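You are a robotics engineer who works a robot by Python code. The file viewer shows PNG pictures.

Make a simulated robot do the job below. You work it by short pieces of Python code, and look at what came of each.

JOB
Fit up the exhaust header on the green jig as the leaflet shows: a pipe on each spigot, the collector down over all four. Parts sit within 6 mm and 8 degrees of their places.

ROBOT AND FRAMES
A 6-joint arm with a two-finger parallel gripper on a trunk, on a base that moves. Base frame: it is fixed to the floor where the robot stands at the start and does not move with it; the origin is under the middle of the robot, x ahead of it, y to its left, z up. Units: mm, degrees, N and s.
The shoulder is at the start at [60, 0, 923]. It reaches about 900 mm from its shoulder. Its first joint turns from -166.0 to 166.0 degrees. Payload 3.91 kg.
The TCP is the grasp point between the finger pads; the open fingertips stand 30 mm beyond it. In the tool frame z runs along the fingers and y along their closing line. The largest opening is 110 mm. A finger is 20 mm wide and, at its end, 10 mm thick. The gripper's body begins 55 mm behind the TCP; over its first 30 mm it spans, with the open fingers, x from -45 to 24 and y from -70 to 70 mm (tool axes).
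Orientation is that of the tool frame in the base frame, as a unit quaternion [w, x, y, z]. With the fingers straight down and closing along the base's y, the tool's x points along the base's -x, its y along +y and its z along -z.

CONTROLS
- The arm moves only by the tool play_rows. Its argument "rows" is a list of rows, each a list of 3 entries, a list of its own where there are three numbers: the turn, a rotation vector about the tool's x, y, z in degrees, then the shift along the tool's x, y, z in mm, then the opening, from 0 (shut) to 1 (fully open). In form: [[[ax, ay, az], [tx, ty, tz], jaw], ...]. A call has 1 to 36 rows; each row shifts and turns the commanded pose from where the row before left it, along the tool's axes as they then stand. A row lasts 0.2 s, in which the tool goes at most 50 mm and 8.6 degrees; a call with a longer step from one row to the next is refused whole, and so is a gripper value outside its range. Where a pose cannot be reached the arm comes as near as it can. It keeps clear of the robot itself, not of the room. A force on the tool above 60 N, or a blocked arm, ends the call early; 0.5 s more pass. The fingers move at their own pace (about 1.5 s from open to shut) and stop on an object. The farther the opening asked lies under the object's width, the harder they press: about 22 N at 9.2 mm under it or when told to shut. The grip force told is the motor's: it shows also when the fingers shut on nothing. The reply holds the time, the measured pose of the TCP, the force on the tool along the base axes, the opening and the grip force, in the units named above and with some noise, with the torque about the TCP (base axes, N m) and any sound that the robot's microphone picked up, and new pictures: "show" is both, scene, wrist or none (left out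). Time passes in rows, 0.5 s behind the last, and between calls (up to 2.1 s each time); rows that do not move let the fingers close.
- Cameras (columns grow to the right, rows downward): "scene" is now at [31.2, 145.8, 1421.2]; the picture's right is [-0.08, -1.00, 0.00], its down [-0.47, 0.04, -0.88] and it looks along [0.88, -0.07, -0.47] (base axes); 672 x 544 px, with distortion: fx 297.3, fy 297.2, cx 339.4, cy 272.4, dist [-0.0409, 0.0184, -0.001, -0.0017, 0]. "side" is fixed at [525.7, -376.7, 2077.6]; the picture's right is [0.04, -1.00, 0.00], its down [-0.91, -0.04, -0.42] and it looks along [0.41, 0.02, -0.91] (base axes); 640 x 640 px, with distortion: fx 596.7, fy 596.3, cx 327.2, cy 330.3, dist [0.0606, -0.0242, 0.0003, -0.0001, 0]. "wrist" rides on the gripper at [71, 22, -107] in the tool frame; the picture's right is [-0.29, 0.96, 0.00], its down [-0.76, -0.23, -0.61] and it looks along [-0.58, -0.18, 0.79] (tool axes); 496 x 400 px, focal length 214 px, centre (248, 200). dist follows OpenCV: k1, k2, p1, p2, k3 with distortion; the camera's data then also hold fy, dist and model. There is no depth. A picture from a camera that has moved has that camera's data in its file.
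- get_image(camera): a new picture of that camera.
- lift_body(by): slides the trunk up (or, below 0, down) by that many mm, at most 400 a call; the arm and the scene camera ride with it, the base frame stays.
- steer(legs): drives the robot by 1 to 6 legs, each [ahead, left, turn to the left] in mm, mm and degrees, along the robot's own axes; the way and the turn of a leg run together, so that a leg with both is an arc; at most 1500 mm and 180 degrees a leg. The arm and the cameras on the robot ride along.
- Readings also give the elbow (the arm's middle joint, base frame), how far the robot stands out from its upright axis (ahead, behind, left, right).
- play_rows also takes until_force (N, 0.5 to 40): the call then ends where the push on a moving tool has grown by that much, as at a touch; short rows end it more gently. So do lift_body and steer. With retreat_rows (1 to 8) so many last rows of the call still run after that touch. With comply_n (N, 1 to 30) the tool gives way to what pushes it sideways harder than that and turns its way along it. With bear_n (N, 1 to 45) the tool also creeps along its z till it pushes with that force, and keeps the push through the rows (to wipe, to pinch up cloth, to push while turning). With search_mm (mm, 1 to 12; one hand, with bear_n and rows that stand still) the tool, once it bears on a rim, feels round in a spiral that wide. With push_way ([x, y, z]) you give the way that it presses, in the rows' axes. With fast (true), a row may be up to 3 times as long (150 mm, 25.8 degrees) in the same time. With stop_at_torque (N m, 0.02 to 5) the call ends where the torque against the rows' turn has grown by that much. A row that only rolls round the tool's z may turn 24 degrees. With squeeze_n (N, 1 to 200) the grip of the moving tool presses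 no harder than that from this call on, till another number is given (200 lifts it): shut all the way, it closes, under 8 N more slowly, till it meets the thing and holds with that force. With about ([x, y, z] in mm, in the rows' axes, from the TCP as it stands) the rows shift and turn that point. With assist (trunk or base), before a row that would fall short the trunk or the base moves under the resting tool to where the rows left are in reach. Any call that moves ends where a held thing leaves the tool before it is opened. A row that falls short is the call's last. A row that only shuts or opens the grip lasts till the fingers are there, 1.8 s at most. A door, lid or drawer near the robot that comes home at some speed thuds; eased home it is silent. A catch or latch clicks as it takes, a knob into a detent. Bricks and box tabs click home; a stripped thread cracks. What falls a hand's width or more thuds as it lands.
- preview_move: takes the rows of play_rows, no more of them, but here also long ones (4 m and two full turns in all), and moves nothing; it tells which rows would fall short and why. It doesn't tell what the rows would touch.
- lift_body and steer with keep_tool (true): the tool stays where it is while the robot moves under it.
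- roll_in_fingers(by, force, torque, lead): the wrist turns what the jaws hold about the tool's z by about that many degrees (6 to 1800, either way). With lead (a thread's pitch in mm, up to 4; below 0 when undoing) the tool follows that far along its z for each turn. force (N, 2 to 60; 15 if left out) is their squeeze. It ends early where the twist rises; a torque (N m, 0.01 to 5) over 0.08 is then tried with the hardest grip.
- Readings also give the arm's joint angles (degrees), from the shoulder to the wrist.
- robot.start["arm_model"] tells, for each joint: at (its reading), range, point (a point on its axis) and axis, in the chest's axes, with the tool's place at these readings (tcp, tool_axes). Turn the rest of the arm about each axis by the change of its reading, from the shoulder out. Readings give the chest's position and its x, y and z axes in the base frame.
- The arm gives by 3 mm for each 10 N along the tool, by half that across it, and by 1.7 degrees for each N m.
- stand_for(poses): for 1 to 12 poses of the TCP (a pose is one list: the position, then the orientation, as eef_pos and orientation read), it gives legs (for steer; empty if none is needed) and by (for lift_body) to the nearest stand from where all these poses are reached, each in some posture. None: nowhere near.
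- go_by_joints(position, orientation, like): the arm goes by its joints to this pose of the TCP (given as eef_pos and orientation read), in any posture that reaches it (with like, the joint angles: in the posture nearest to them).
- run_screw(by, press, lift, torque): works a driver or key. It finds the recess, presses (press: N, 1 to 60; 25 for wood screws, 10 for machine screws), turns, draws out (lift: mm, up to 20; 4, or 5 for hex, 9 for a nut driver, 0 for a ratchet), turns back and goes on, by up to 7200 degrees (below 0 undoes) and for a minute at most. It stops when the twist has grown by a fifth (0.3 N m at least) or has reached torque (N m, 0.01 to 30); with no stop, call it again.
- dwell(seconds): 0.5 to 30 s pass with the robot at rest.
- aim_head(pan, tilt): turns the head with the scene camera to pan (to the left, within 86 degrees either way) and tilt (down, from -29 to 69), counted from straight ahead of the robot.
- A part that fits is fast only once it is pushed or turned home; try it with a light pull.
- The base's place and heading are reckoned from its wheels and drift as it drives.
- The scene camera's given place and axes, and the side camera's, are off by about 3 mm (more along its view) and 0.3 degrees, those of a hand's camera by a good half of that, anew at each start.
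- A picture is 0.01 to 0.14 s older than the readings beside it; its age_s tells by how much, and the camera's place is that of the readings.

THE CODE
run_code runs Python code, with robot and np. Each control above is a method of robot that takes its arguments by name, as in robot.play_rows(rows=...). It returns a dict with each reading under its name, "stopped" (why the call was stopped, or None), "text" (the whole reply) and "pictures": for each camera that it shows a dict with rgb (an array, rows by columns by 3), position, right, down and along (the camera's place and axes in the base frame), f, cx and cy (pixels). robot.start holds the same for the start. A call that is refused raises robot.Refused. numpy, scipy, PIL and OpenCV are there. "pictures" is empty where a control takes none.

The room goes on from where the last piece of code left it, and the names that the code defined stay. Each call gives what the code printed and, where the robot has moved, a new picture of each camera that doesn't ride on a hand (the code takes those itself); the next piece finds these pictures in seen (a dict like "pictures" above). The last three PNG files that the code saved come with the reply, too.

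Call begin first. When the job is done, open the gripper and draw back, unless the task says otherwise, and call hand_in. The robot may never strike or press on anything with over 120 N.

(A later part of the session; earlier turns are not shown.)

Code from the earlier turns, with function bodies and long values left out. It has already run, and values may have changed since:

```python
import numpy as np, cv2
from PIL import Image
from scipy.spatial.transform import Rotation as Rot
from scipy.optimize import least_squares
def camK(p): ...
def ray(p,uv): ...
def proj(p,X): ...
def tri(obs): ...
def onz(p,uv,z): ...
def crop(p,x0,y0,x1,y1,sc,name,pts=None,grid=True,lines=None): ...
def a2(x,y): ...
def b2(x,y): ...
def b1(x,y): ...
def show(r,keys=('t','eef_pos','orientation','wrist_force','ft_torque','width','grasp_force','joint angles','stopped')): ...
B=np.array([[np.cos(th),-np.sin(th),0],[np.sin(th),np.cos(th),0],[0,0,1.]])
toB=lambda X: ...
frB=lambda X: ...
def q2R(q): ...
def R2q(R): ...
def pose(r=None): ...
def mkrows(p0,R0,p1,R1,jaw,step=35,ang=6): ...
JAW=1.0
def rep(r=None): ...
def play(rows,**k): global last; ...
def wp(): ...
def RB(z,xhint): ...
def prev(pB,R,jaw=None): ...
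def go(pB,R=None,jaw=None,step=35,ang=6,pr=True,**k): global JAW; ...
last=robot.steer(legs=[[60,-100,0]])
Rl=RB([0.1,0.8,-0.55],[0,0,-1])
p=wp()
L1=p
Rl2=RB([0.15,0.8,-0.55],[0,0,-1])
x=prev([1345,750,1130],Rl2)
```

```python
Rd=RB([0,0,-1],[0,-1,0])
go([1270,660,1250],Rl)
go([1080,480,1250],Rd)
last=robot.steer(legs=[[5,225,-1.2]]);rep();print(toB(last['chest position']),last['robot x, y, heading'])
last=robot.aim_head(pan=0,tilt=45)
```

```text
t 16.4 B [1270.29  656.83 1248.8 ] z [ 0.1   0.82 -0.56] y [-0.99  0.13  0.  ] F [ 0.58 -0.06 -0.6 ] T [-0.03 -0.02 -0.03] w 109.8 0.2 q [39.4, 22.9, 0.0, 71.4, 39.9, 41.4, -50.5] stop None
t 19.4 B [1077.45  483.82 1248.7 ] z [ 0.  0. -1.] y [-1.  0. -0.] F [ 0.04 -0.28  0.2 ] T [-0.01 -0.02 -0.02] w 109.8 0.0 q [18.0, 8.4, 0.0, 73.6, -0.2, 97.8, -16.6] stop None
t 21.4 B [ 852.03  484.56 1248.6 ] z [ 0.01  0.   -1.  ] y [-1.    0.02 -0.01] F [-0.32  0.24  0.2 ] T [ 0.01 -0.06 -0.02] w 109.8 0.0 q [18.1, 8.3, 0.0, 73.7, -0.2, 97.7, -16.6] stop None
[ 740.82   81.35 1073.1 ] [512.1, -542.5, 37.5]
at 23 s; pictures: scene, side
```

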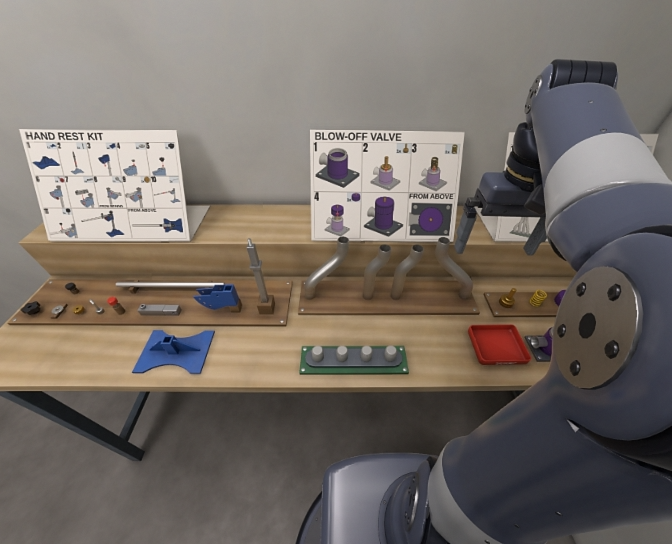

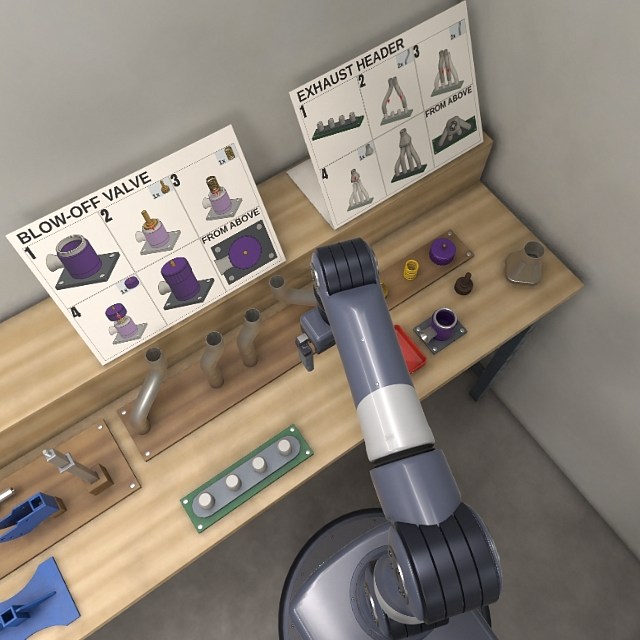

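```python
def Ry(a,tilt=0):
    # fingers down, yaw a (deg, ccw) from 'camera toward robot'; tilt leans fingers away from the camera side
    a=np.radians(a);x=np.array([np.sin(a),-np.cos(a),0]);t=np.radians(tilt)
    z=np.array([0,0,-1.])*np.cos(t)-x*np.sin(t)
    return RB(z,x)
def still(n=2,**k):
    return play([[[0,0,0],[0,0,0],JAW]]*n,**k)
def shot():
    r=still(1,show='wrist');p=r['pictures']['wrist'];p['tcp']=np.array(r['eef_pos']);p['R']=q2R(r['orientation']);p['w']=r['width'];return p
go([700,480,1120],Ry(0))
V=[]
for pB,a,t in [([620,480,1020],0,0),([620,480,950],0,0),([620,490,980],60,0),([620,490,980],-60,0),([560,470,950],0,-15),([680,470,950],20,-15)]:
    go(pB,Ry(a,t));V.append(shot())
def mosaic(V,name,sc=1.3,h=230,cols=2):
    ims=[cv2.resize(np.ascontiguousarray(p['rgb'][:h]),None,fx=sc,fy=sc,interpolation=cv2.INTER_CUBIC) for p in V]
    while len(ims)%cols: ims.append(ims[0]*0)
    Image.fromarray(np.vstack([np.hstack(ims[i:i+cols]) for i in range(0,len(ims),cols)])).save(name)
mosaic(V,'a.png')
```

```text
t 24.3 B [ 700.52  477.65 1117.1 ] z [ 0.  0. -1.] y [-1.    0.01 -0.  ] F [-0.07  1.06  0.2 ] T [ 0.   -0.03  0.03] w 109.8 0.1 q [-6.6, 8.2, 0.0, 96.5, -0.1, 75.2, 7.1] stop None
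t 25.7 B [ 621.36  480.87 1021.7 ] z [ 0.  0. -1.] y [-1. -0.  0.] F [-0.8 -0.4 -0.1] T [ 0.04 -0.    0.02] w 109.8 0.0 q [-19.2, 18.8, 0.0, 102.4, -0.1, 58.7, 19.3] stop None
t 27.1 B [617.65 481.93 948.8 ] z [ 0.  0. -1.] y [-1. -0.  0.] F [ 1.34 -0.39  0.4 ] T [-0.    0.01 -0.01] w 109.8 0.1 q [-19.6, 27.5, 0.0, 106.6, -0.1, 45.9, 19.7] stop None
t 29.8 B [621.76 486.85 980.3 ] z [ 0.01  0.   -1.  ] y [-0.5  -0.87 -0.01] F [0.24 0.32 0.  ] T [ 0.   -0.01  0.02] w 109.8 0.0 q [-18.9, 24.0, 0.0, 104.0, -0.3, 52.0, -40.8] stop None
t 35.4 B [616.96 491.61 982.6 ] z [-0.01 -0.   -1.  ] y [-0.5   0.87  0.  ] F [0.37 0.98 0.6 ] T [ 0.01 -0.04  0.01] w 109.8 0.1 q [-18.8, 24.4, 0.0, 103.2, 0.6, 52.4, 78.8] stop None
t 38.4 B [560.3  469.72 950.7 ] z [ 0.   -0.26 -0.97] y [-1.    0.   -0.01] F [-0.28 -0.04  0.  ] T [-0.01 -0.01  0.  ] w 109.8 0.1 q [-25.0, 35.0, 0.0, 95.1, 6.8, 63.6, 21.5] stop None
t 40.0 B [681.38 469.46 949.  ] z [ 0.08 -0.24 -0.97] y [-0.94 -0.35  0.01] F [ 0.08 -0.06 -0.4 ] T [-0.02  0.01 -0.01] w 109.8 0.0 q [-11.0, 31.2, 0.0, 102.0, -2.0, 61.6, -7.9] stop None
at 40 s; pictures: scene, side, a.png
```

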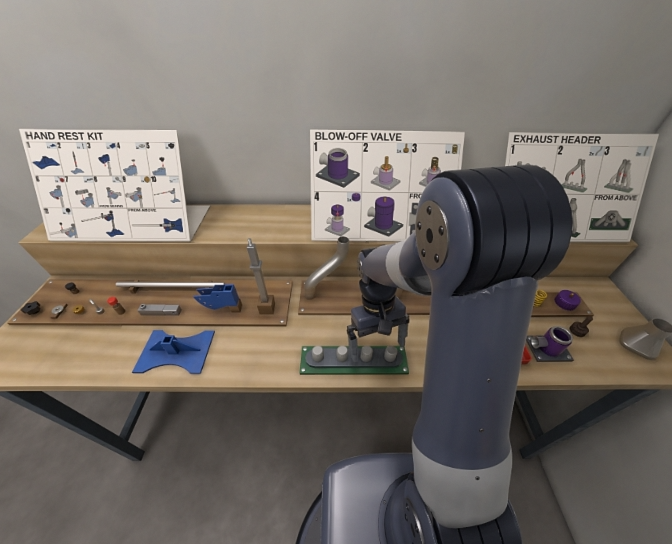

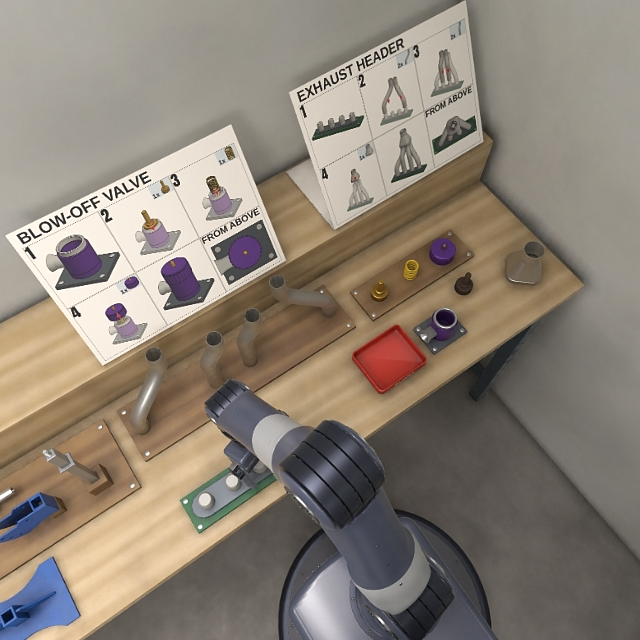

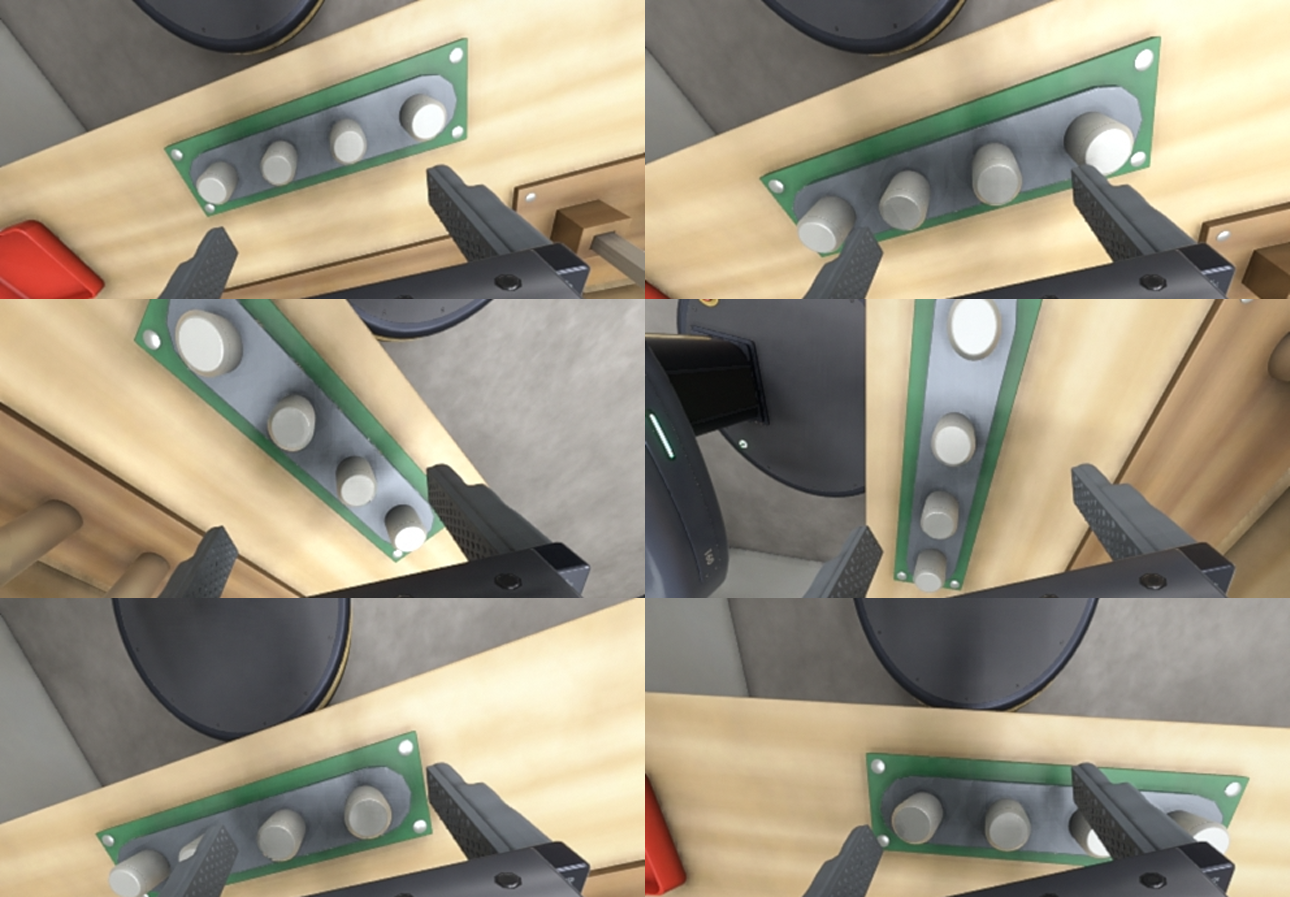

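```python
for i in range(5):
    p=shot();print(toB(p['tcp']),toB(p['position']),p['R'].T@(p['position']-p['tcp']),last['orientation'],p['along'].round(4).tolist(),last['joint angles'])
def blob(p,uv,rad=7):
    im=p['rgb'].astype(float);g=im.min(2)
    u,v=int(round(uv[0])),int(round(uv[1]))
    x0,y0=max(0,u-rad),max(0,v-rad)
    w=g[y0:v+rad+1,x0:u+rad+1]
    red=im[y0:v+rad+1,x0:u+rad+1,0]
    lo=np.percentile(w,25);hi=np.percentile(w,97)
    m=(w>lo+0.4*(hi-lo)).astype(np.uint8)
    n,lab,st,ce=cv2.connectedComponentsWithStats(m,connectivity=4)
    k=1+np.argmin([np.hypot(c[0]+x0-uv[0],c[1]+y0-uv[1]) for c in ce[1:]])
    return ce[k]+[x0,y0],st[k,4]
def mz(i,x,y): return ((x-645*(i%2)+.5)/1.3-.5,(y-299*(i//2)+.5)/1.3-.5)
ob={0:{'FL':(456,55),'BL':(458,132),'FR':(177,154),'BR':(210,208)},
1:{'FL':(1143,59),'BL':(1137,158),'FR':(776,186)},
2:{'BR':(151,339),'BL':(398,552)},
3:{'FR':(902,576),'BR':(955,584)},
4:{'FL':(405,746),'BL':(419,826),'FR':(110,840)},
5:{'FL':(1232,788),'FR':(877,766),'BR':(884,840)}}
OB={}
for i in ob:
    for k,xy in ob[i].items():
        uv=mz(i,*xy);c,a=blob(V[i],uv);print(i,k,np.array(uv),c,a);OB[i,k]=c if np.linalg.norm(c-uv)<1.2 else np.array(uv)
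for k in ['FL','BL','FR','BR']:
    X,e=tri([(V[i],OB[i,kk]) for i,kk in OB if kk==k]);print(k,toB(X),np.round(e,1))
```

```text
[680.86 469.61 948.9 ] [ 677.14  424.35 1071.3 ] [  71.47   19.86 -107.43] [-0.116, -0.476, 0.869, -0.06] [0.3343, 0.2092, -0.919] [-11.2, 31.2, 0.0, 101.9, -2.1, 61.7, -7.6]
[681.48 470.26 948.7 ] [ 677.06  424.41 1071.3 ] [  71.82   20.72 -107.54] [-0.116, -0.476, 0.869, -0.06] [0.3344, 0.209, -0.919] [-11.2, 31.2, 0.0, 101.9, -2.1, 61.7, -7.6]
[681.48 470.26 948.7 ] [ 677.06  424.41 1071.3 ] [  71.82   20.72 -107.54] [-0.116, -0.476, 0.869, -0.06] [0.3344, 0.209, -0.919] [-11.2, 31.2, 0.0, 101.9, -2.1, 61.7, -7.6]
[681.48 470.26 948.7 ] [ 677.06  424.41 1071.3 ] [  71.82   20.72 -107.54] [-0.116, -0.476, 0.869, -0.06] [0.3344, 0.209, -0.919] [-11.2, 31.2, 0.0, 101.9, -2.1, 61.7, -7.6]
[681.48 470.26 948.7 ] [ 677.06  424.41 1071.3 ] [  71.82   20.72 -107.54] [-0.116, -0.476, 0.869, -0.06] [0.3344, 0.2091, -0.9189] [-11.2, 31.2, 0.0, 101.9, -2.1, 61.7, -7.6]
0 FL [350.65  42.19] [350.57  42.14] 88
0 BL [352.19 101.42] [351.5 101. ] 58
0 FR [136.04 118.35] [135.62 118.11] 47
0 BR [161.42 159.88] [161.23 159.45] 31
1 FL [382.96  45.27] [383.32  45.28] 152
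1 BL [378.35 121.42] [379.  121.5] 88
1 FR [100.65 142.96] [100.62 142.51] 69
2 BR [116.04  30.65] [117.79  31.26] 87
2 BL [306.04 194.5 ] [307.93 191.72] 97
3 FR [197.58 212.96] [197.06 212.58] 33
3 BR [238.35 219.12] [237.71 219.07] 28
4 FL [311.42 113.73] [311.81 114.26] 93
4 BL [322.19 175.27] [322.7  174.91] 70
4 FR [ 84.5  186.04] [ 82.85 185.98] 53
5 FL [451.42 146.04] [451.89 146.65] 91
5 FR [178.35 129.12] [179.26 128.63] 68
5 BR [183.73 186.04] [183.2  186.25] 51
FL [501.61 443.94 859.59] [0.5 2.6 1.  1.2]
BL [501.07 502.08 859.32] [0.6 2.4 1.8 1. ]
FR [757.11 447.58 857.85] [0.5 0.4 0.5 0.5 0.7]
BR [757.3  507.17 855.97] [0.5 0.9 0.6 0.4]
at 42 s; pictures: scene, side
```

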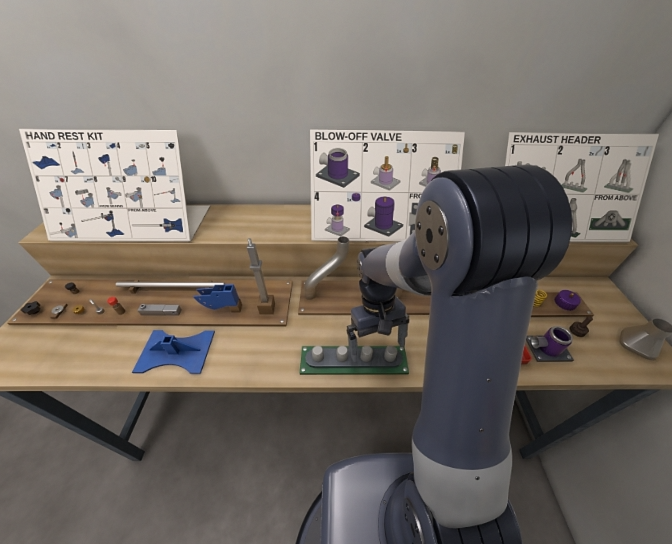

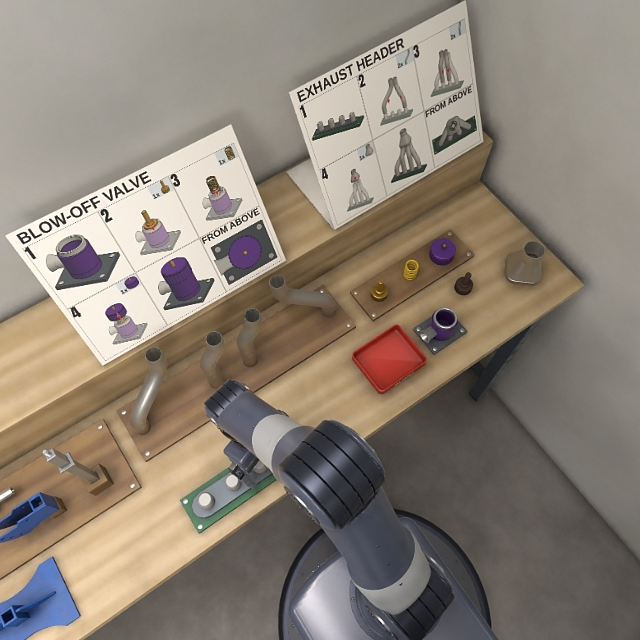

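```python
allV=V+[p]
ct=np.mean([q['R'].T@(q['position']-q['tcp']) for q in allV],0)
Rct=Rot.from_matrix([q['R'].T@camK(q)[2].T for q in allV]).mean().as_matrix()
print(ct,np.std([q['R'].T@(q['position']-q['tcp']) for q in allV],0),Rct.T)
OB[2,'BR']=np.array([117.3,31.2]);OB[2,'BL']=np.array([306.2,195.0]);OB[4,'FR']=np.array([84.0,186.0]);OB[5,'FR']=np.array([179.26,128.63])
def corr(p,dx):
    K,d,R,c=camK(p);q=dict(p)
    R2=Rot.from_rotvec(np.radians(dx[3:6])).as_matrix().T@R
    q['position']=c+R.T@dx[:3];q['right'],q['down'],q['along']=R2
    return q
def jigpts(x):
    c,s_=np.cos(np.radians(x[3])),np.sin(np.radians(x[3]))
    f=lambda a,b,z=0: frB([x[0]+c*a-s_*b,x[1]+s_*a+c*b,x[2]+z])
    return {'FL':f(-x[4],-x[5]),'BL':f(-x[4],x[5]),'FR':f(x[4],-x[5]),'BR':f(x[4],x[5])},f
def res(x):
    J,_=jigpts(x[:6]);o=[]
    for (i,k),uv in OB.items(): o+=list((proj(corr(V[i],x[6:]),J[k])[0]-uv)/0.4)
    return np.r_[o,x[6:9]/1.7,x[9:12]/0.17]
sol=least_squares(res,np.r_[629,475,858,1,127,29,np.zeros(6)],loss='soft_l1');print(sol.x);print(res(sol.x)*0.4)
print(np.sqrt(np.diag(np.linalg.inv(sol.jac.T@sol.jac))))
DX=sol.x[6:].copy();JX=sol.x[:6].copy();_,jf=jigpts(JX)
def circ(c,r,n=48,R=np.eye(3)):
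    t=np.linspace(0,2*np.pi,n+1);return np.array(c)+r*np.c_[np.cos(t),np.sin(t),0*t]@R.T
for i,nm in [(1,'a.png'),(2,'b.png'),(5,'c.png')]:
    q=corr(V[i],DX)
    crop(q,80,0,400,220,4,nm,lines=[proj(q,circ(jf(a,0,44),11)) for a in(-90,-30,30,90)])
```

```text
[  71.63   21.02 -108.22] [0.76 1.15 0.95] [[-0.29  0.96 -0.  ]
 [-0.76 -0.23 -0.61]
 [-0.58 -0.18  0.79]]
[629.6  475.02 858.61   0.99 127.14  29.39  -0.6   -0.01   0.88   0.01  -0.01  -0.24]
[-0.21 -0.8   0.02 -0.22 -0.02  0.05 -0.16  0.03 -2.68  0.77 -2.17  0.34  0.23  0.1  -0.18 -0.52 -0.25  0.89 -0.06 -0.   -0.28  0.16  0.46 -0.26  0.54 -0.4
  0.09 -0.73  0.91 -0.13  0.29  0.49  0.26  0.34 -0.14 -0.    0.21  0.03 -0.03 -0.57]
[0.41 0.33 1.42 0.17 0.52 0.21 0.69 0.85 1.03 0.13 0.13 0.15]
at 42 s; pictures: a.png, b.png, c.png
```

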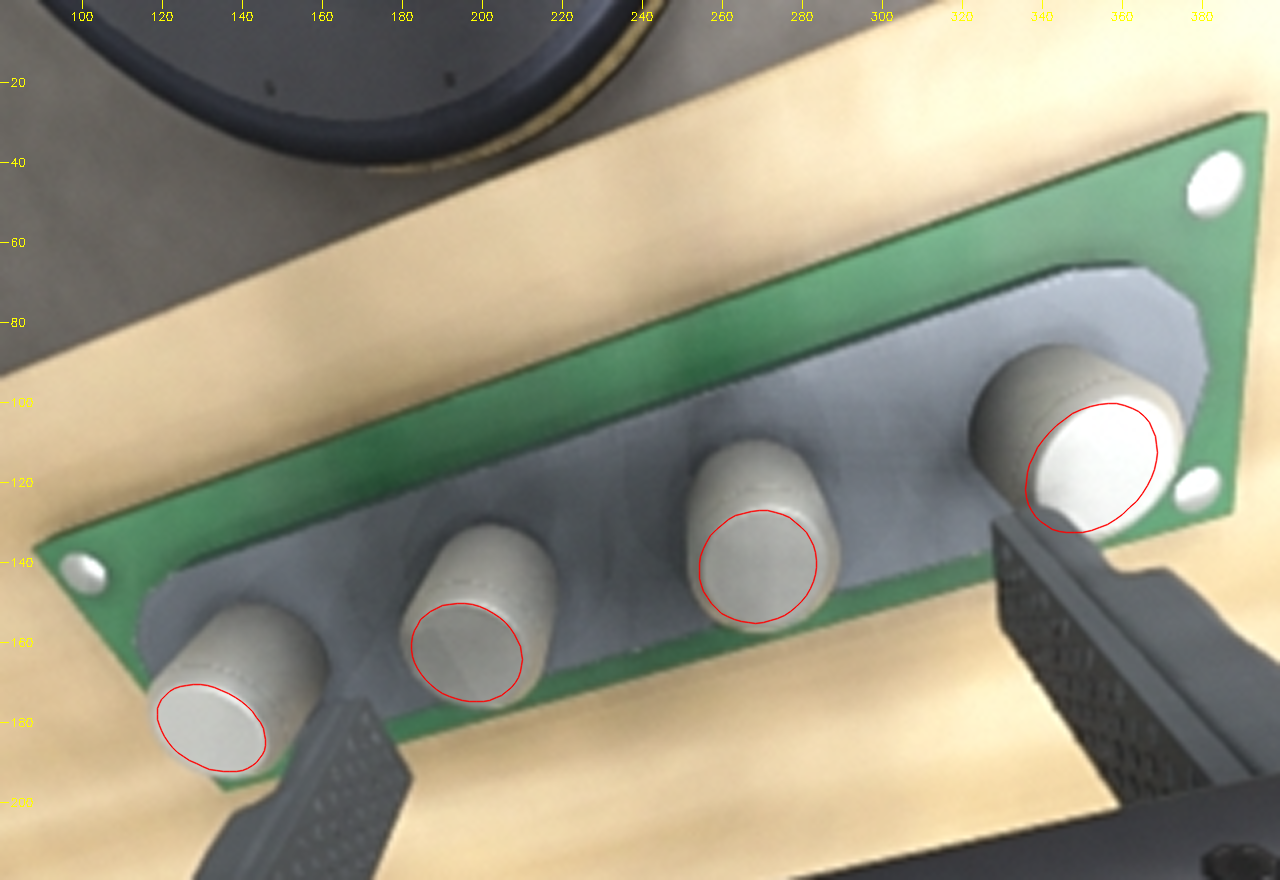

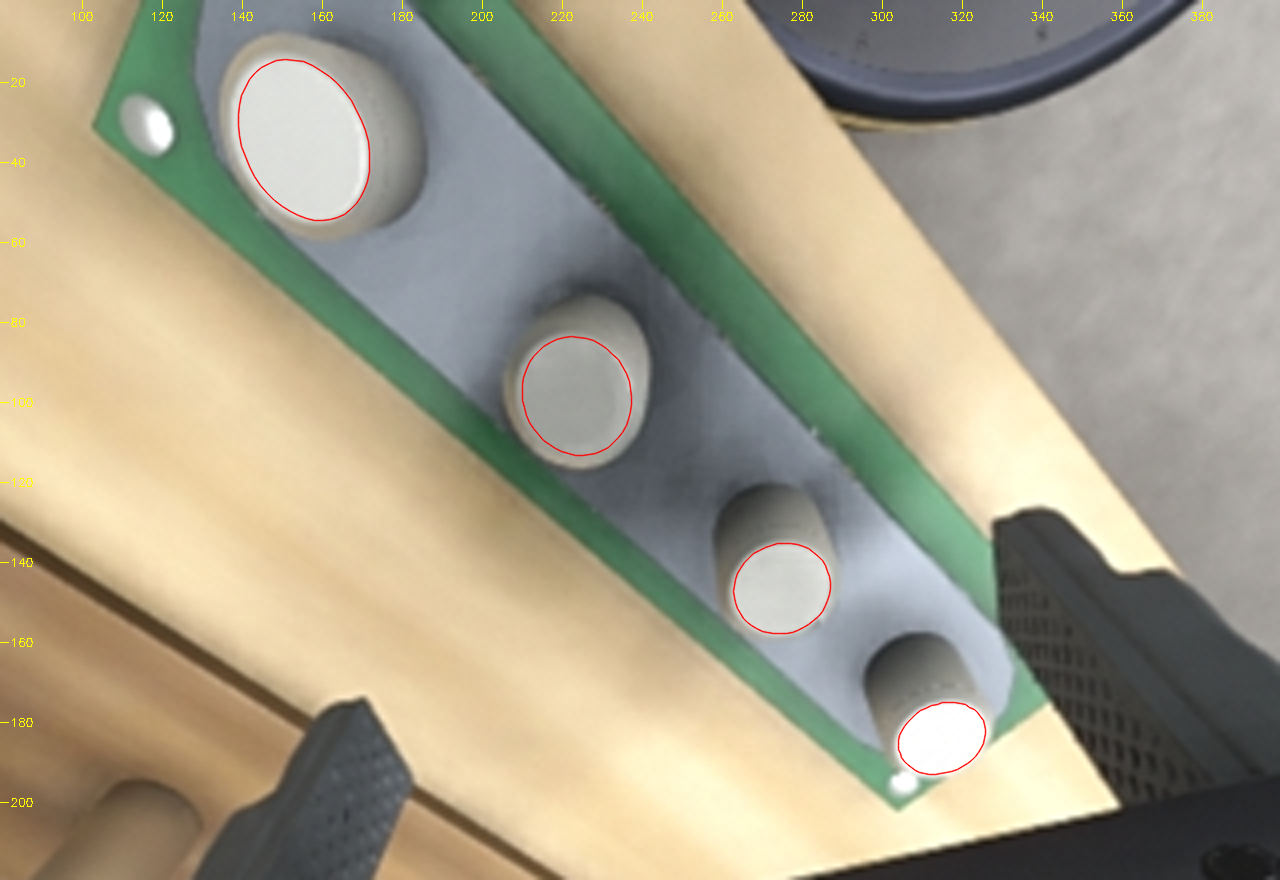

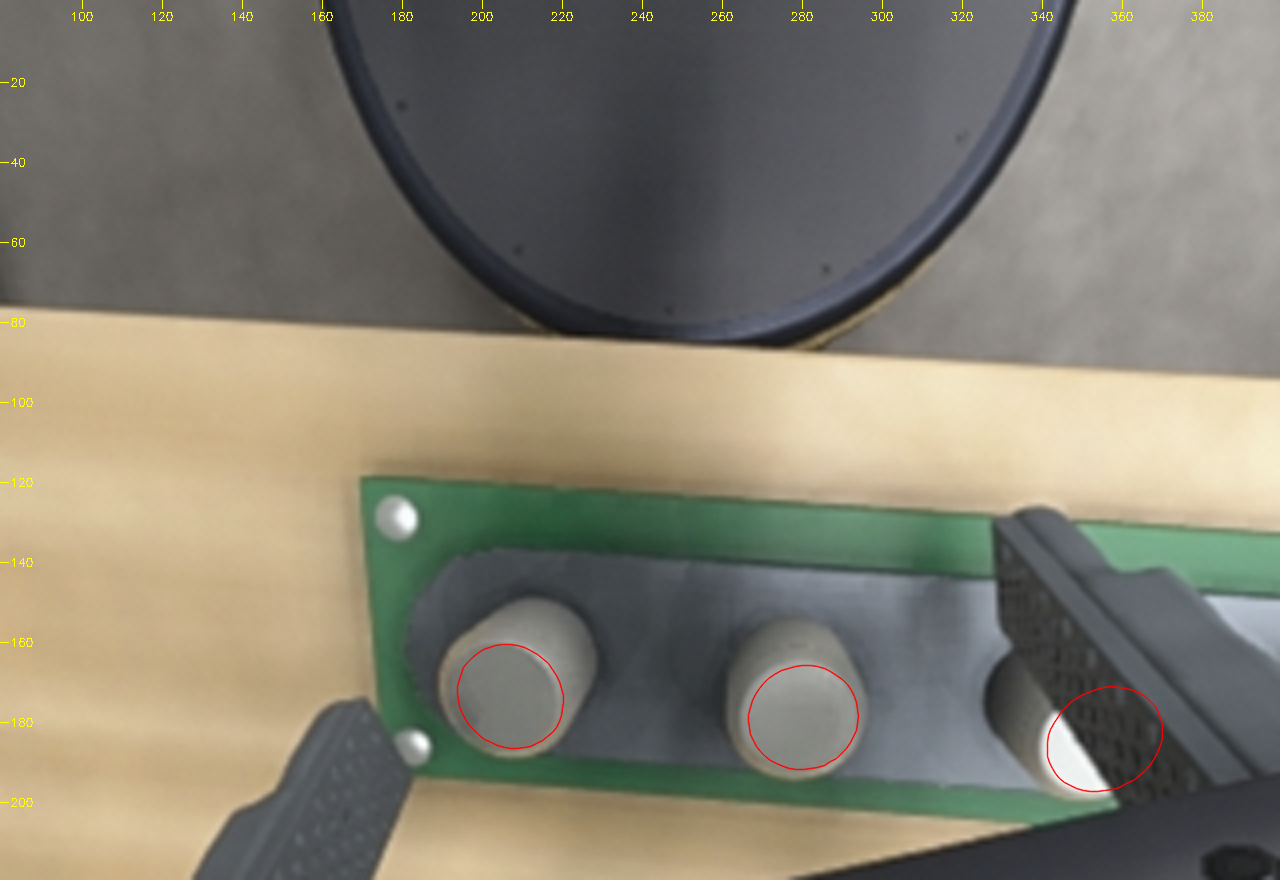

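```python
CT=np.array([71.4,21.2,-108.0]);CTS=[]
def toolpose(p):
    K,d,R,c=camK(p);Rt=R.T@Rct.T;return c-Rt@CT,Rt
LP=p
def pose(r=None): return toolpose(LP)
def play(rows,**k):
    global last,LP
    k.setdefault('show','wrist')
    for i in range(0,len(rows),36):
        last=robot.play_rows(rows=rows[i:i+36],**k)
        if last['stopped']: break
    LP=last['pictures']['wrist']
    Rt=toolpose(LP)[1];CTS.append(Rt.T@(LP['position']-np.array(last['eef_pos'])))
    return last
def shot():
    r=still(2);q=corr(LP,DX);q['raw']=LP;q['tcp'],q['R']=toolpose(LP);q['w']=r['width'];return q
go([680,480,1140],Ry(0))
W=[]
for pB,a,t in [([580,680,1120],0,0),([700,680,1120],0,0),([800,680,1120],0,0),([910,680,1120],0,0)]:
    go(pB,Ry(a,t));W.append(shot())
mosaic(W,'a.png')
```

```text
t 43.4 B [ 679.07  479.7  1141.42] z [ 0.01  0.   -1.  ] y [-1.    0.   -0.01] F [ 0.16 -0.62  0.1 ] T [ 0.01  0.02 -0.04] w 109.8 0.1 q [-10.2, 7.8, 0.0, 92.9, -0.3, 79.2, 10.5] stop None
t 45.7 B [ 579.43  681.09 1119.45] z [-0. -0. -1.] y [-1. -0.  0.] F [ 0.9   0.19 -0.8 ] T [-0.01 -0.01  0.  ] w 109.8 0.1 q [-16.4, 43.2, 0.0, 47.3, 0.1, 89.7, 16.5] stop None
t 48.1 B [ 699.31  678.31 1119.97] z [ 0.  0. -1.] y [-1. -0. -0.] F [-0.24 -0.32  0.8 ] T [ 0.02 -0.    0.  ] w 109.8 0.2 q [-4.1, 38.7, 0.0, 54.8, 0.0, 86.2, 4.2] stop None
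t 49.7 B [ 802.18  678.46 1119.79] z [-0.  0. -1.] y [-1. -0.  0.] F [ 0.08 -0.06  0.1 ] T [-0.01 -0.01 -0.02] w 109.8 0.1 q [6.7, 39.3, 0.0, 53.8, 0.2, 86.7, -6.6] stop None
t 51.4 B [ 908.43  681.09 1119.88] z [-0.  0. -1.] y [-1. -0.  0.] F [0.98 0.13 0.2 ] T [0.   0.02 0.01] w 109.8 0.1 q [17.6, 43.5, 0.0, 46.8, 0.2, 89.4, -17.5] stop None
at 52 s; pictures: scene, side, a.png
```

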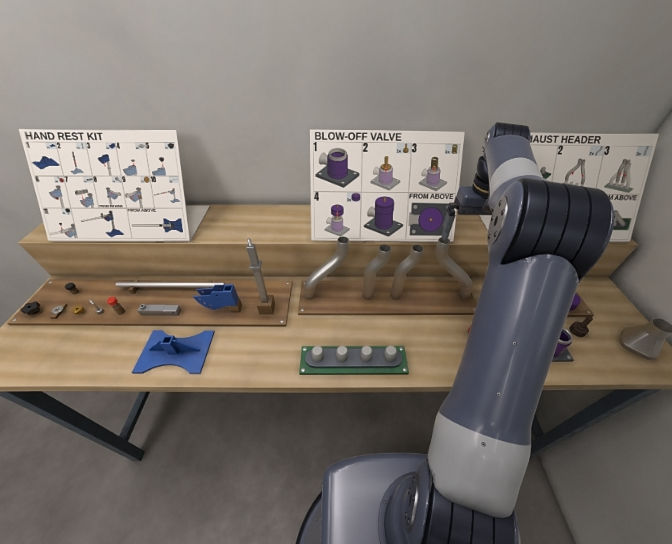

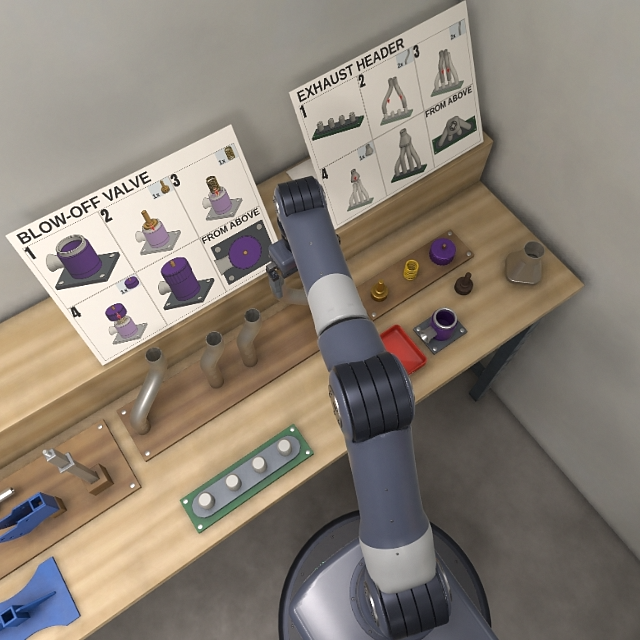

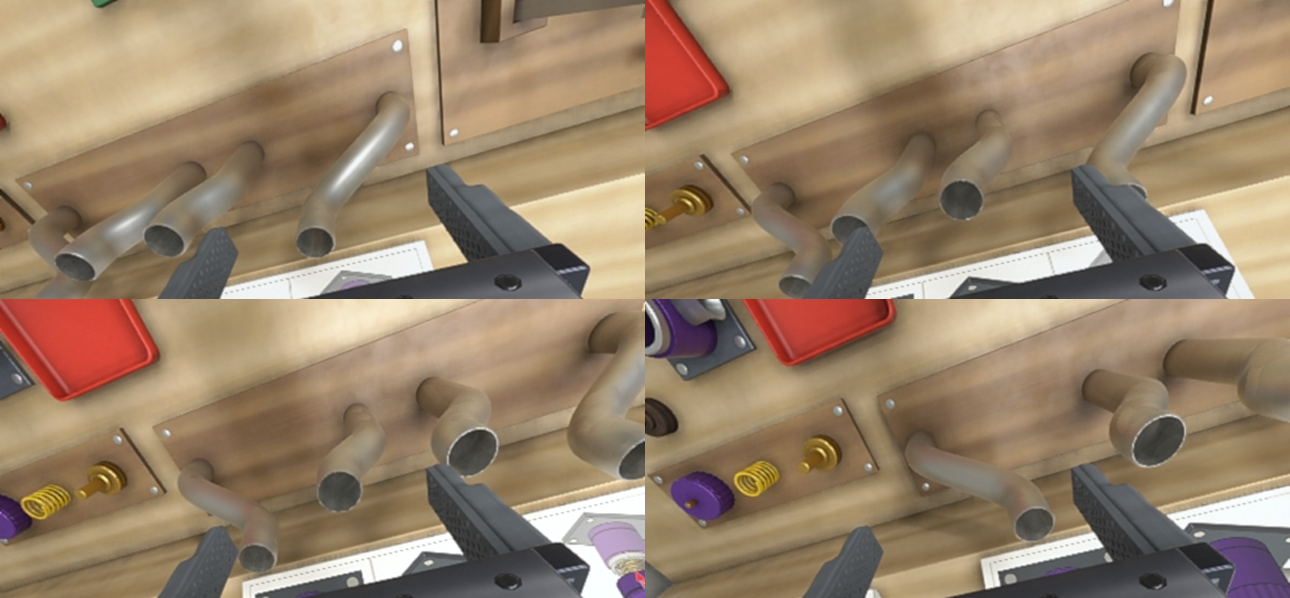

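```python
go([900,590,1120],Ry(0))
for pB,a,t in [([920,590,1030],0,50),([760,590,1030],0,50),([660,590,1030],0,50),([560,590,1030],0,50)]:
    x=prev(pB,Ry(a,t))
    if 'every row' not in x['text']: break
    go(pB,Ry(a,t));W.append(shot())
mosaic(W[4:],'a.png')
```

```text
t 53.0 B [ 901.42  588.9  1120.99] z [ 0. -0. -1.] y [-1.    0.01 -0.  ] F [ 0.2  0.6 -0.5] T [-0.02  0.01  0.01] w 109.8 0.1 q [19.9, 28.8, 0.0, 69.9, -0.1, 81.5, -19.2] stop None
every row is in reach
t 55.8 B [ 918.    592.35 1029.84] z [-0.01  0.76 -0.65] y [-1.   -0.    0.01] F [ 0.16 -0.12 -0.2 ] T [0.04 0.01 0.01] w 109.8 0.1 q [31.4, 24.5, 0.0, 109.4, 87.7, 23.7, -108.7] stop None
every row is in reach
t 57.8 B [ 759.79  590.33 1030.77] z [ 0.    0.77 -0.64] y [-1.  0. -0.] F [0.1 0.3 0.9] T [-0.06  0.01 -0.01] w 109.8 0.2 q [3.8, 18.2, 0.0, 118.8, 160.0, 7.6, -162.6] stop None
would fall short: row 1, 2, 3 (row 1: joint 4 at its end (1 is at the shoulder); short by 25.0 mm and 0.0 degrees; another posture of the arm reaches the last pose; with assist the robot looks for a place from which the rows are in reach)
at 58 s; pictures: scene, side, a.png
```

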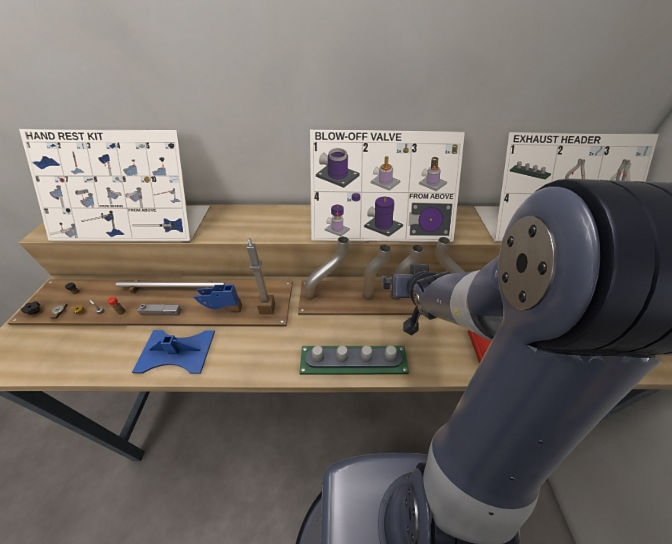

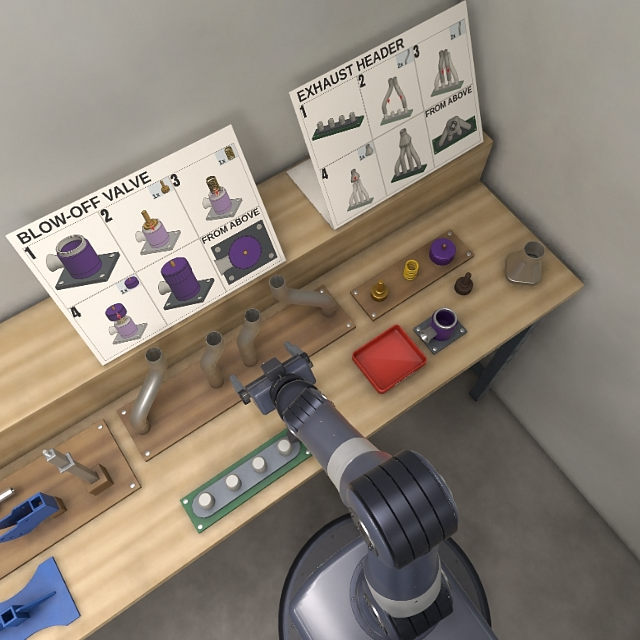

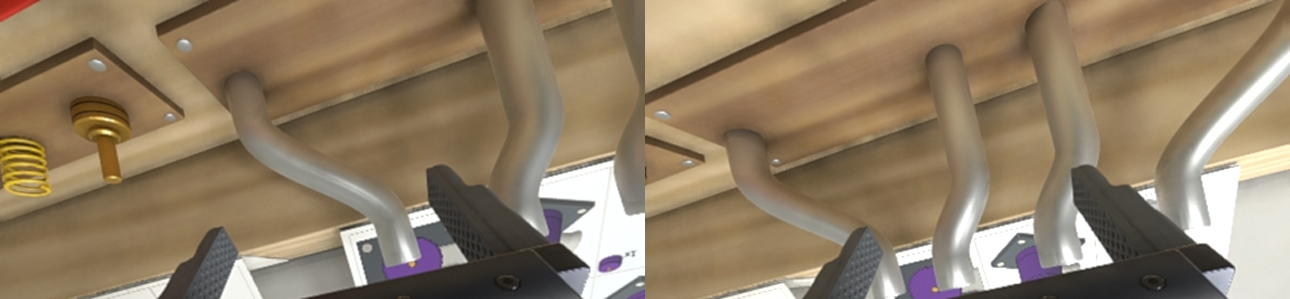

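```python
def sgo(pB,R,**k):
    p0,R0=pose();rows=mkrows(p0,R0,frB(pB),R,JAW)
    x=robot.preview_move(rows=rows[:36])
    if 'every row' not in x['text']: raise RuntimeError(x['text'])
    return go(pB,R,**k)
sgo([920,590,1030],Ry(0,50))
sgo([900,590,1080],Ry(0,20))
for pB,a,t in [([740,610,1060],0,28),([640,610,1060],0,28),([540,610,1060],0,28)]:
    sgo(pB,Ry(a,t));W.append(shot())
mosaic(W[6:],'a.png')
```

```text
t 59.8 B [ 919.7   589.61 1029.69] z [-0.    0.77 -0.64] y [-1. -0.  0.] F [-0.4 -0.2 -0.3] T [ 0.   -0.01  0.  ] w 109.8 0.1 q [31.9, 24.3, 0.0, 110.0, 89.7, 23.9, -111.3] stop None
t 61.5 B [ 900.49  590.13 1081.02] z [ 0.01  0.34 -0.94] y [-1.    0.   -0.01] F [ 0.6  0.8 -0.7] T [-0.01 -0.    0.02] w 109.8 0.1 q [22.8, 22.1, 0.0, 88.8, 9.2, 51.0, -27.3] stop None
t 63.5 B [ 739.49  609.93 1060.16] z [ 0.    0.47 -0.88] y [-1.  0. -0.] F [ 0.24 -0.68  0.3 ] T [-0.01 -0.    0.02] w 109.8 0.1 q [0.1, 19.2, 0.0, 99.1, -0.2, 33.6, 0.2] stop None
t 65.1 B [ 639.65  609.61 1059.25] z [ 0.    0.47 -0.88] y [-1.  0. -0.] F [ 0.65 -1.12  0.4 ] T [-0.01 -0.01 -0.03] w 109.8 0.1 q [-14.9, 20.9, 0.0, 96.9, -12.6, 35.6, 23.6] stop None
t 66.6 B [ 540.55  611.09 1058.34] z [ 0.    0.46 -0.89] y [-1.  0.  0.] F [-0.32 -0.26 -0.6 ] T [ 0.   -0.03  0.  ] w 109.8 0.0 q [-27.9, 26.4, 0.0, 89.0, -19.2, 41.4, 40.0] stop None
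at 67 s; pictures: scene, side, a.png
```

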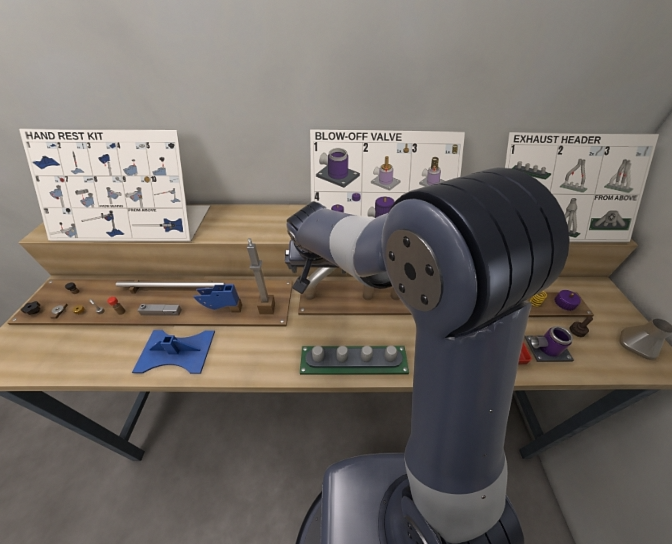

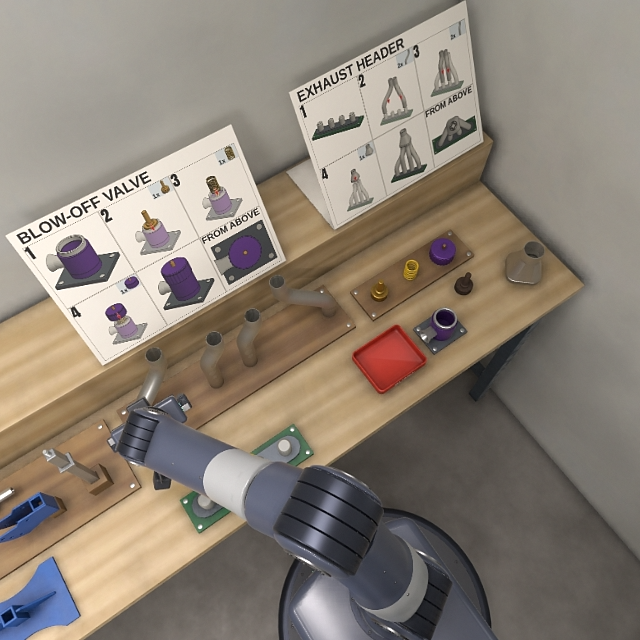

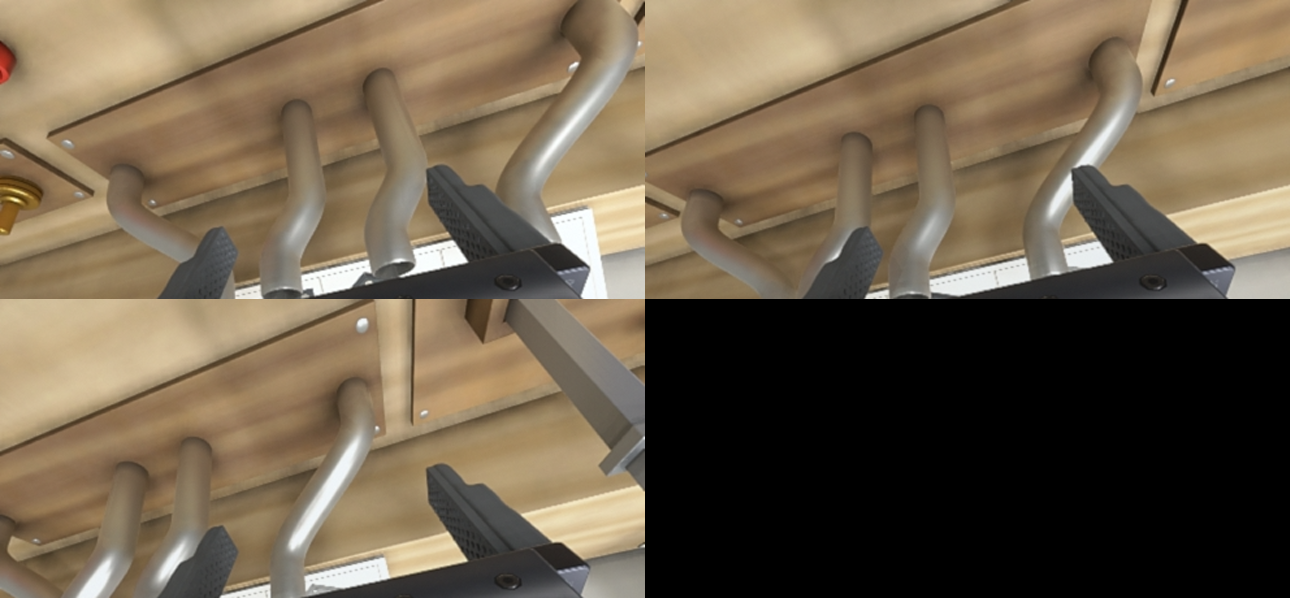

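```python
from scipy.ndimage import map_coordinates, gaussian_filter
sgo([640,580,1150],Ry(0,0))
tops={1:[(0,315,242)],2:[(0,164,240),(1,962,200),(2,473,451)],3:[(0,75,266),(2,340,491),(3,1159,440)],4:[(1,796,286),(2,258,558),(3,1034,524)]}
for k in (2,3,4):
    X,e=tri([(W[i],mz(i,x,y)) for i,x,y in tops[k]]);print(k,toB(X),np.round(e,1))
print(toB(onz(W[0],mz(0,315,242),1045)))
for k,(i,x,y) in {1:(0,390,108),2:(1,935,135),3:(2,358,416),4:(3,919,445)}.items(): pass
for k,o in {1:[(6,582,22),(7,1108,60),(8,352,396)],2:[(6,378,86),(7,929,120),(8,195,453)],3:[(6,295,115),(7,855,147),(8,130,478)],4:[(6,125,178),(7,704,202)]}.items():
    X,e=tri([(W[i],mz(i-6,x,y)) for i,x,y in o]);print('foot',k,toB(X),np.round(e,1))
for o in [[(0,0,397,45),(8,2,362,324)],[(0,0,409,146),(6,0,573,67)],[(2,2,166,432),(6,0,67,144),(4,0,184,46)]]:
    X,e=tri([(W[i],mz(j,x,y)) for i,j,x,y in o]);print('screw',toB(X),np.round(e,1))
```

```text
t 68.9 B [ 642.05  578.74 1149.24] z [ 0.    0.01 -1.  ] y [-1.  0. -0.] F [ 0.14  0.52 -0.2 ] T [ 0.01 -0.01 -0.02] w 109.8 0.1 q [-12.4, 23.3, 0.0, 72.6, -0.1, 83.8, 12.4] stop None
2 [ 707.03  685.37 1050.16] [1.2 1.  2.4]
3 [ 791.69  685.94 1050.98] [1.6 1.5 1.4]
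4 [ 870.86  723.91 1047.62] [0.1 0.4 0.4]
[ 599.65  723.86 1045.  ]
foot 1 [501.98 684.52 866.12] [2.6 0.8 1.4]
foot 2 [677.2  683.63 867.15] [1.3 0.5 1.5]
foot 3 [761.56 683.32 870.76] [2.2 0.3 2.3]
foot 4 [968.42 685.37 873.94] [0.5 0.5]
screw [484.96 628.98 861.94] [0.4 0.5]
screw [484.38 733.42 863.24] [0. 0.]
screw [988.99 634.45 863.36] [0.7 1.4 0.8]
at 69 s; pictures: scene, side
```

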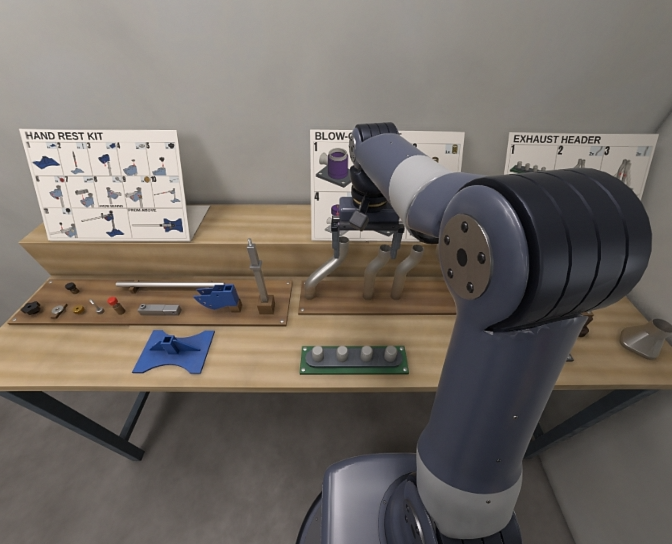

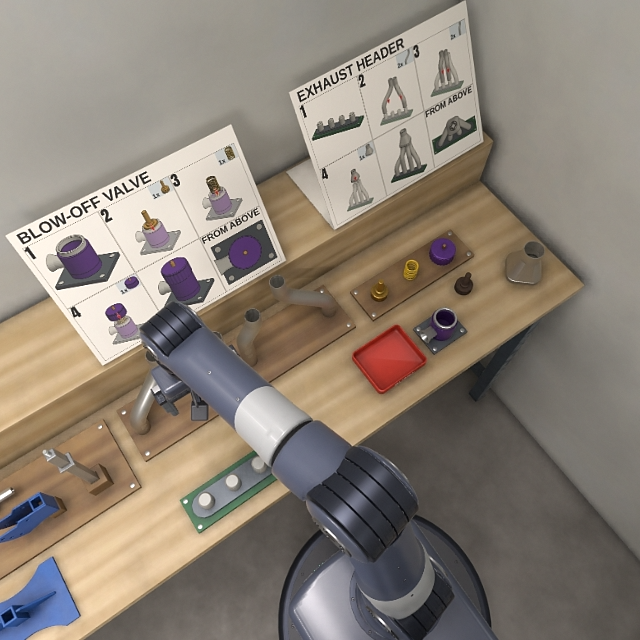

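```python
def centerline(d,H,za,zb,Rb,n=60):
    al=np.arctan2(d,zb-za);tl=Rb*np.tan(al/2)
    pts=[];tn=[]
    for z in np.linspace(0,za-tl,8,endpoint=False): pts.append([0,0,z]);tn.append([0,0,1])
    for a in np.linspace(0,al,6,endpoint=False): pts.append([Rb*(1-np.cos(a)),0,za-tl+Rb*np.sin(a)]);tn.append([np.sin(a),0,np.cos(a)])
    L=np.hypot(d,zb-za);e=np.array([np.sin(al),0,np.cos(al)])
    for s_ in np.linspace(tl,L-tl,8,endpoint=False): pts.append(np.array([0,0,za])+s_*e);tn.append(e)
    for a in np.linspace(al,0,6,endpoint=False): pts.append([d-Rb*(1-np.cos(a)),0,zb+tl-Rb*np.sin(a)]);tn.append([np.sin(a),0,np.cos(a)])
    for z in np.linspace(zb+tl,H,6): pts.append([d,0,z]);tn.append([0,0,1])
    return np.array(pts,float),np.array(tn,float)
def pipeR(ps): return B@Rot.from_rotvec(np.radians([ps[4],ps[5],0])).as_matrix()@Rot.from_euler('z',ps[3],degrees=True).as_matrix()
def pipe3d(ps,sh):
    C,T=centerline(*sh[:5]);R=pipeR(ps);return C@R.T+frB(ps[:3]),T@R.T,R
def outline(p,C,T,R,r):
    cam=np.array(p['position']);v=C-cam;vp=v-(v*T).sum(1)[:,None]*T;D=np.linalg.norm(vp,axis=1)[:,None];e1=vp/D;e2=np.cross(T,e1)
    k=np.clip(r/D,0,0.999);out=[]
    for sg in (1,-1): out.append(C+r*(-k*e1+sg*np.sqrt(1-k*k)*e2))
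    out.append(circ(C[-1],r,24,R)[:-1]);out.append(circ(C[0],r,24,R)[:-1])
    return out
def fproj(p,X):
    if 'dist' in p: return proj(p,X)
    K,d,R,c=camK(p);Y=(X-c)@R.T;return Y[:,:2]/Y[:,2:]*p['f']+[p['cx'],p['cy']]
def drawpipe(p,ps,sh):
    C,T,R=pipe3d(ps,sh);return [fproj(p,o) for o in outline(p,C,T,R,sh[5])]
SH={'o':np.array([99,188,45,145,40,16.]),'i':np.array([33,188,100,150,40,16.])}
PS={1:np.array([502,684.5,862,22,-0.6,1.6]),2:np.array([677.2,683.6,862,3,0,0]),3:np.array([761.5,683.5,862,4,0,0]),4:np.array([968.4,685.4,862,158,-0.6,-1.6])}
ty={1:'o',2:'i',3:'i',4:'o'}
def showpipes(ids,sc=2.6):
    for i,nm in zip(ids,['a.png','b.png','c.png']):
        crop(W[i],0,0,496,240,sc,nm,lines=sum([drawpipe(W[i],PS[k],SH[ty[k]]) for k in PS],[]))
showpipes([0,5,6])
```

```text
at 69 s; pictures: a.png, b.png, c.png
```

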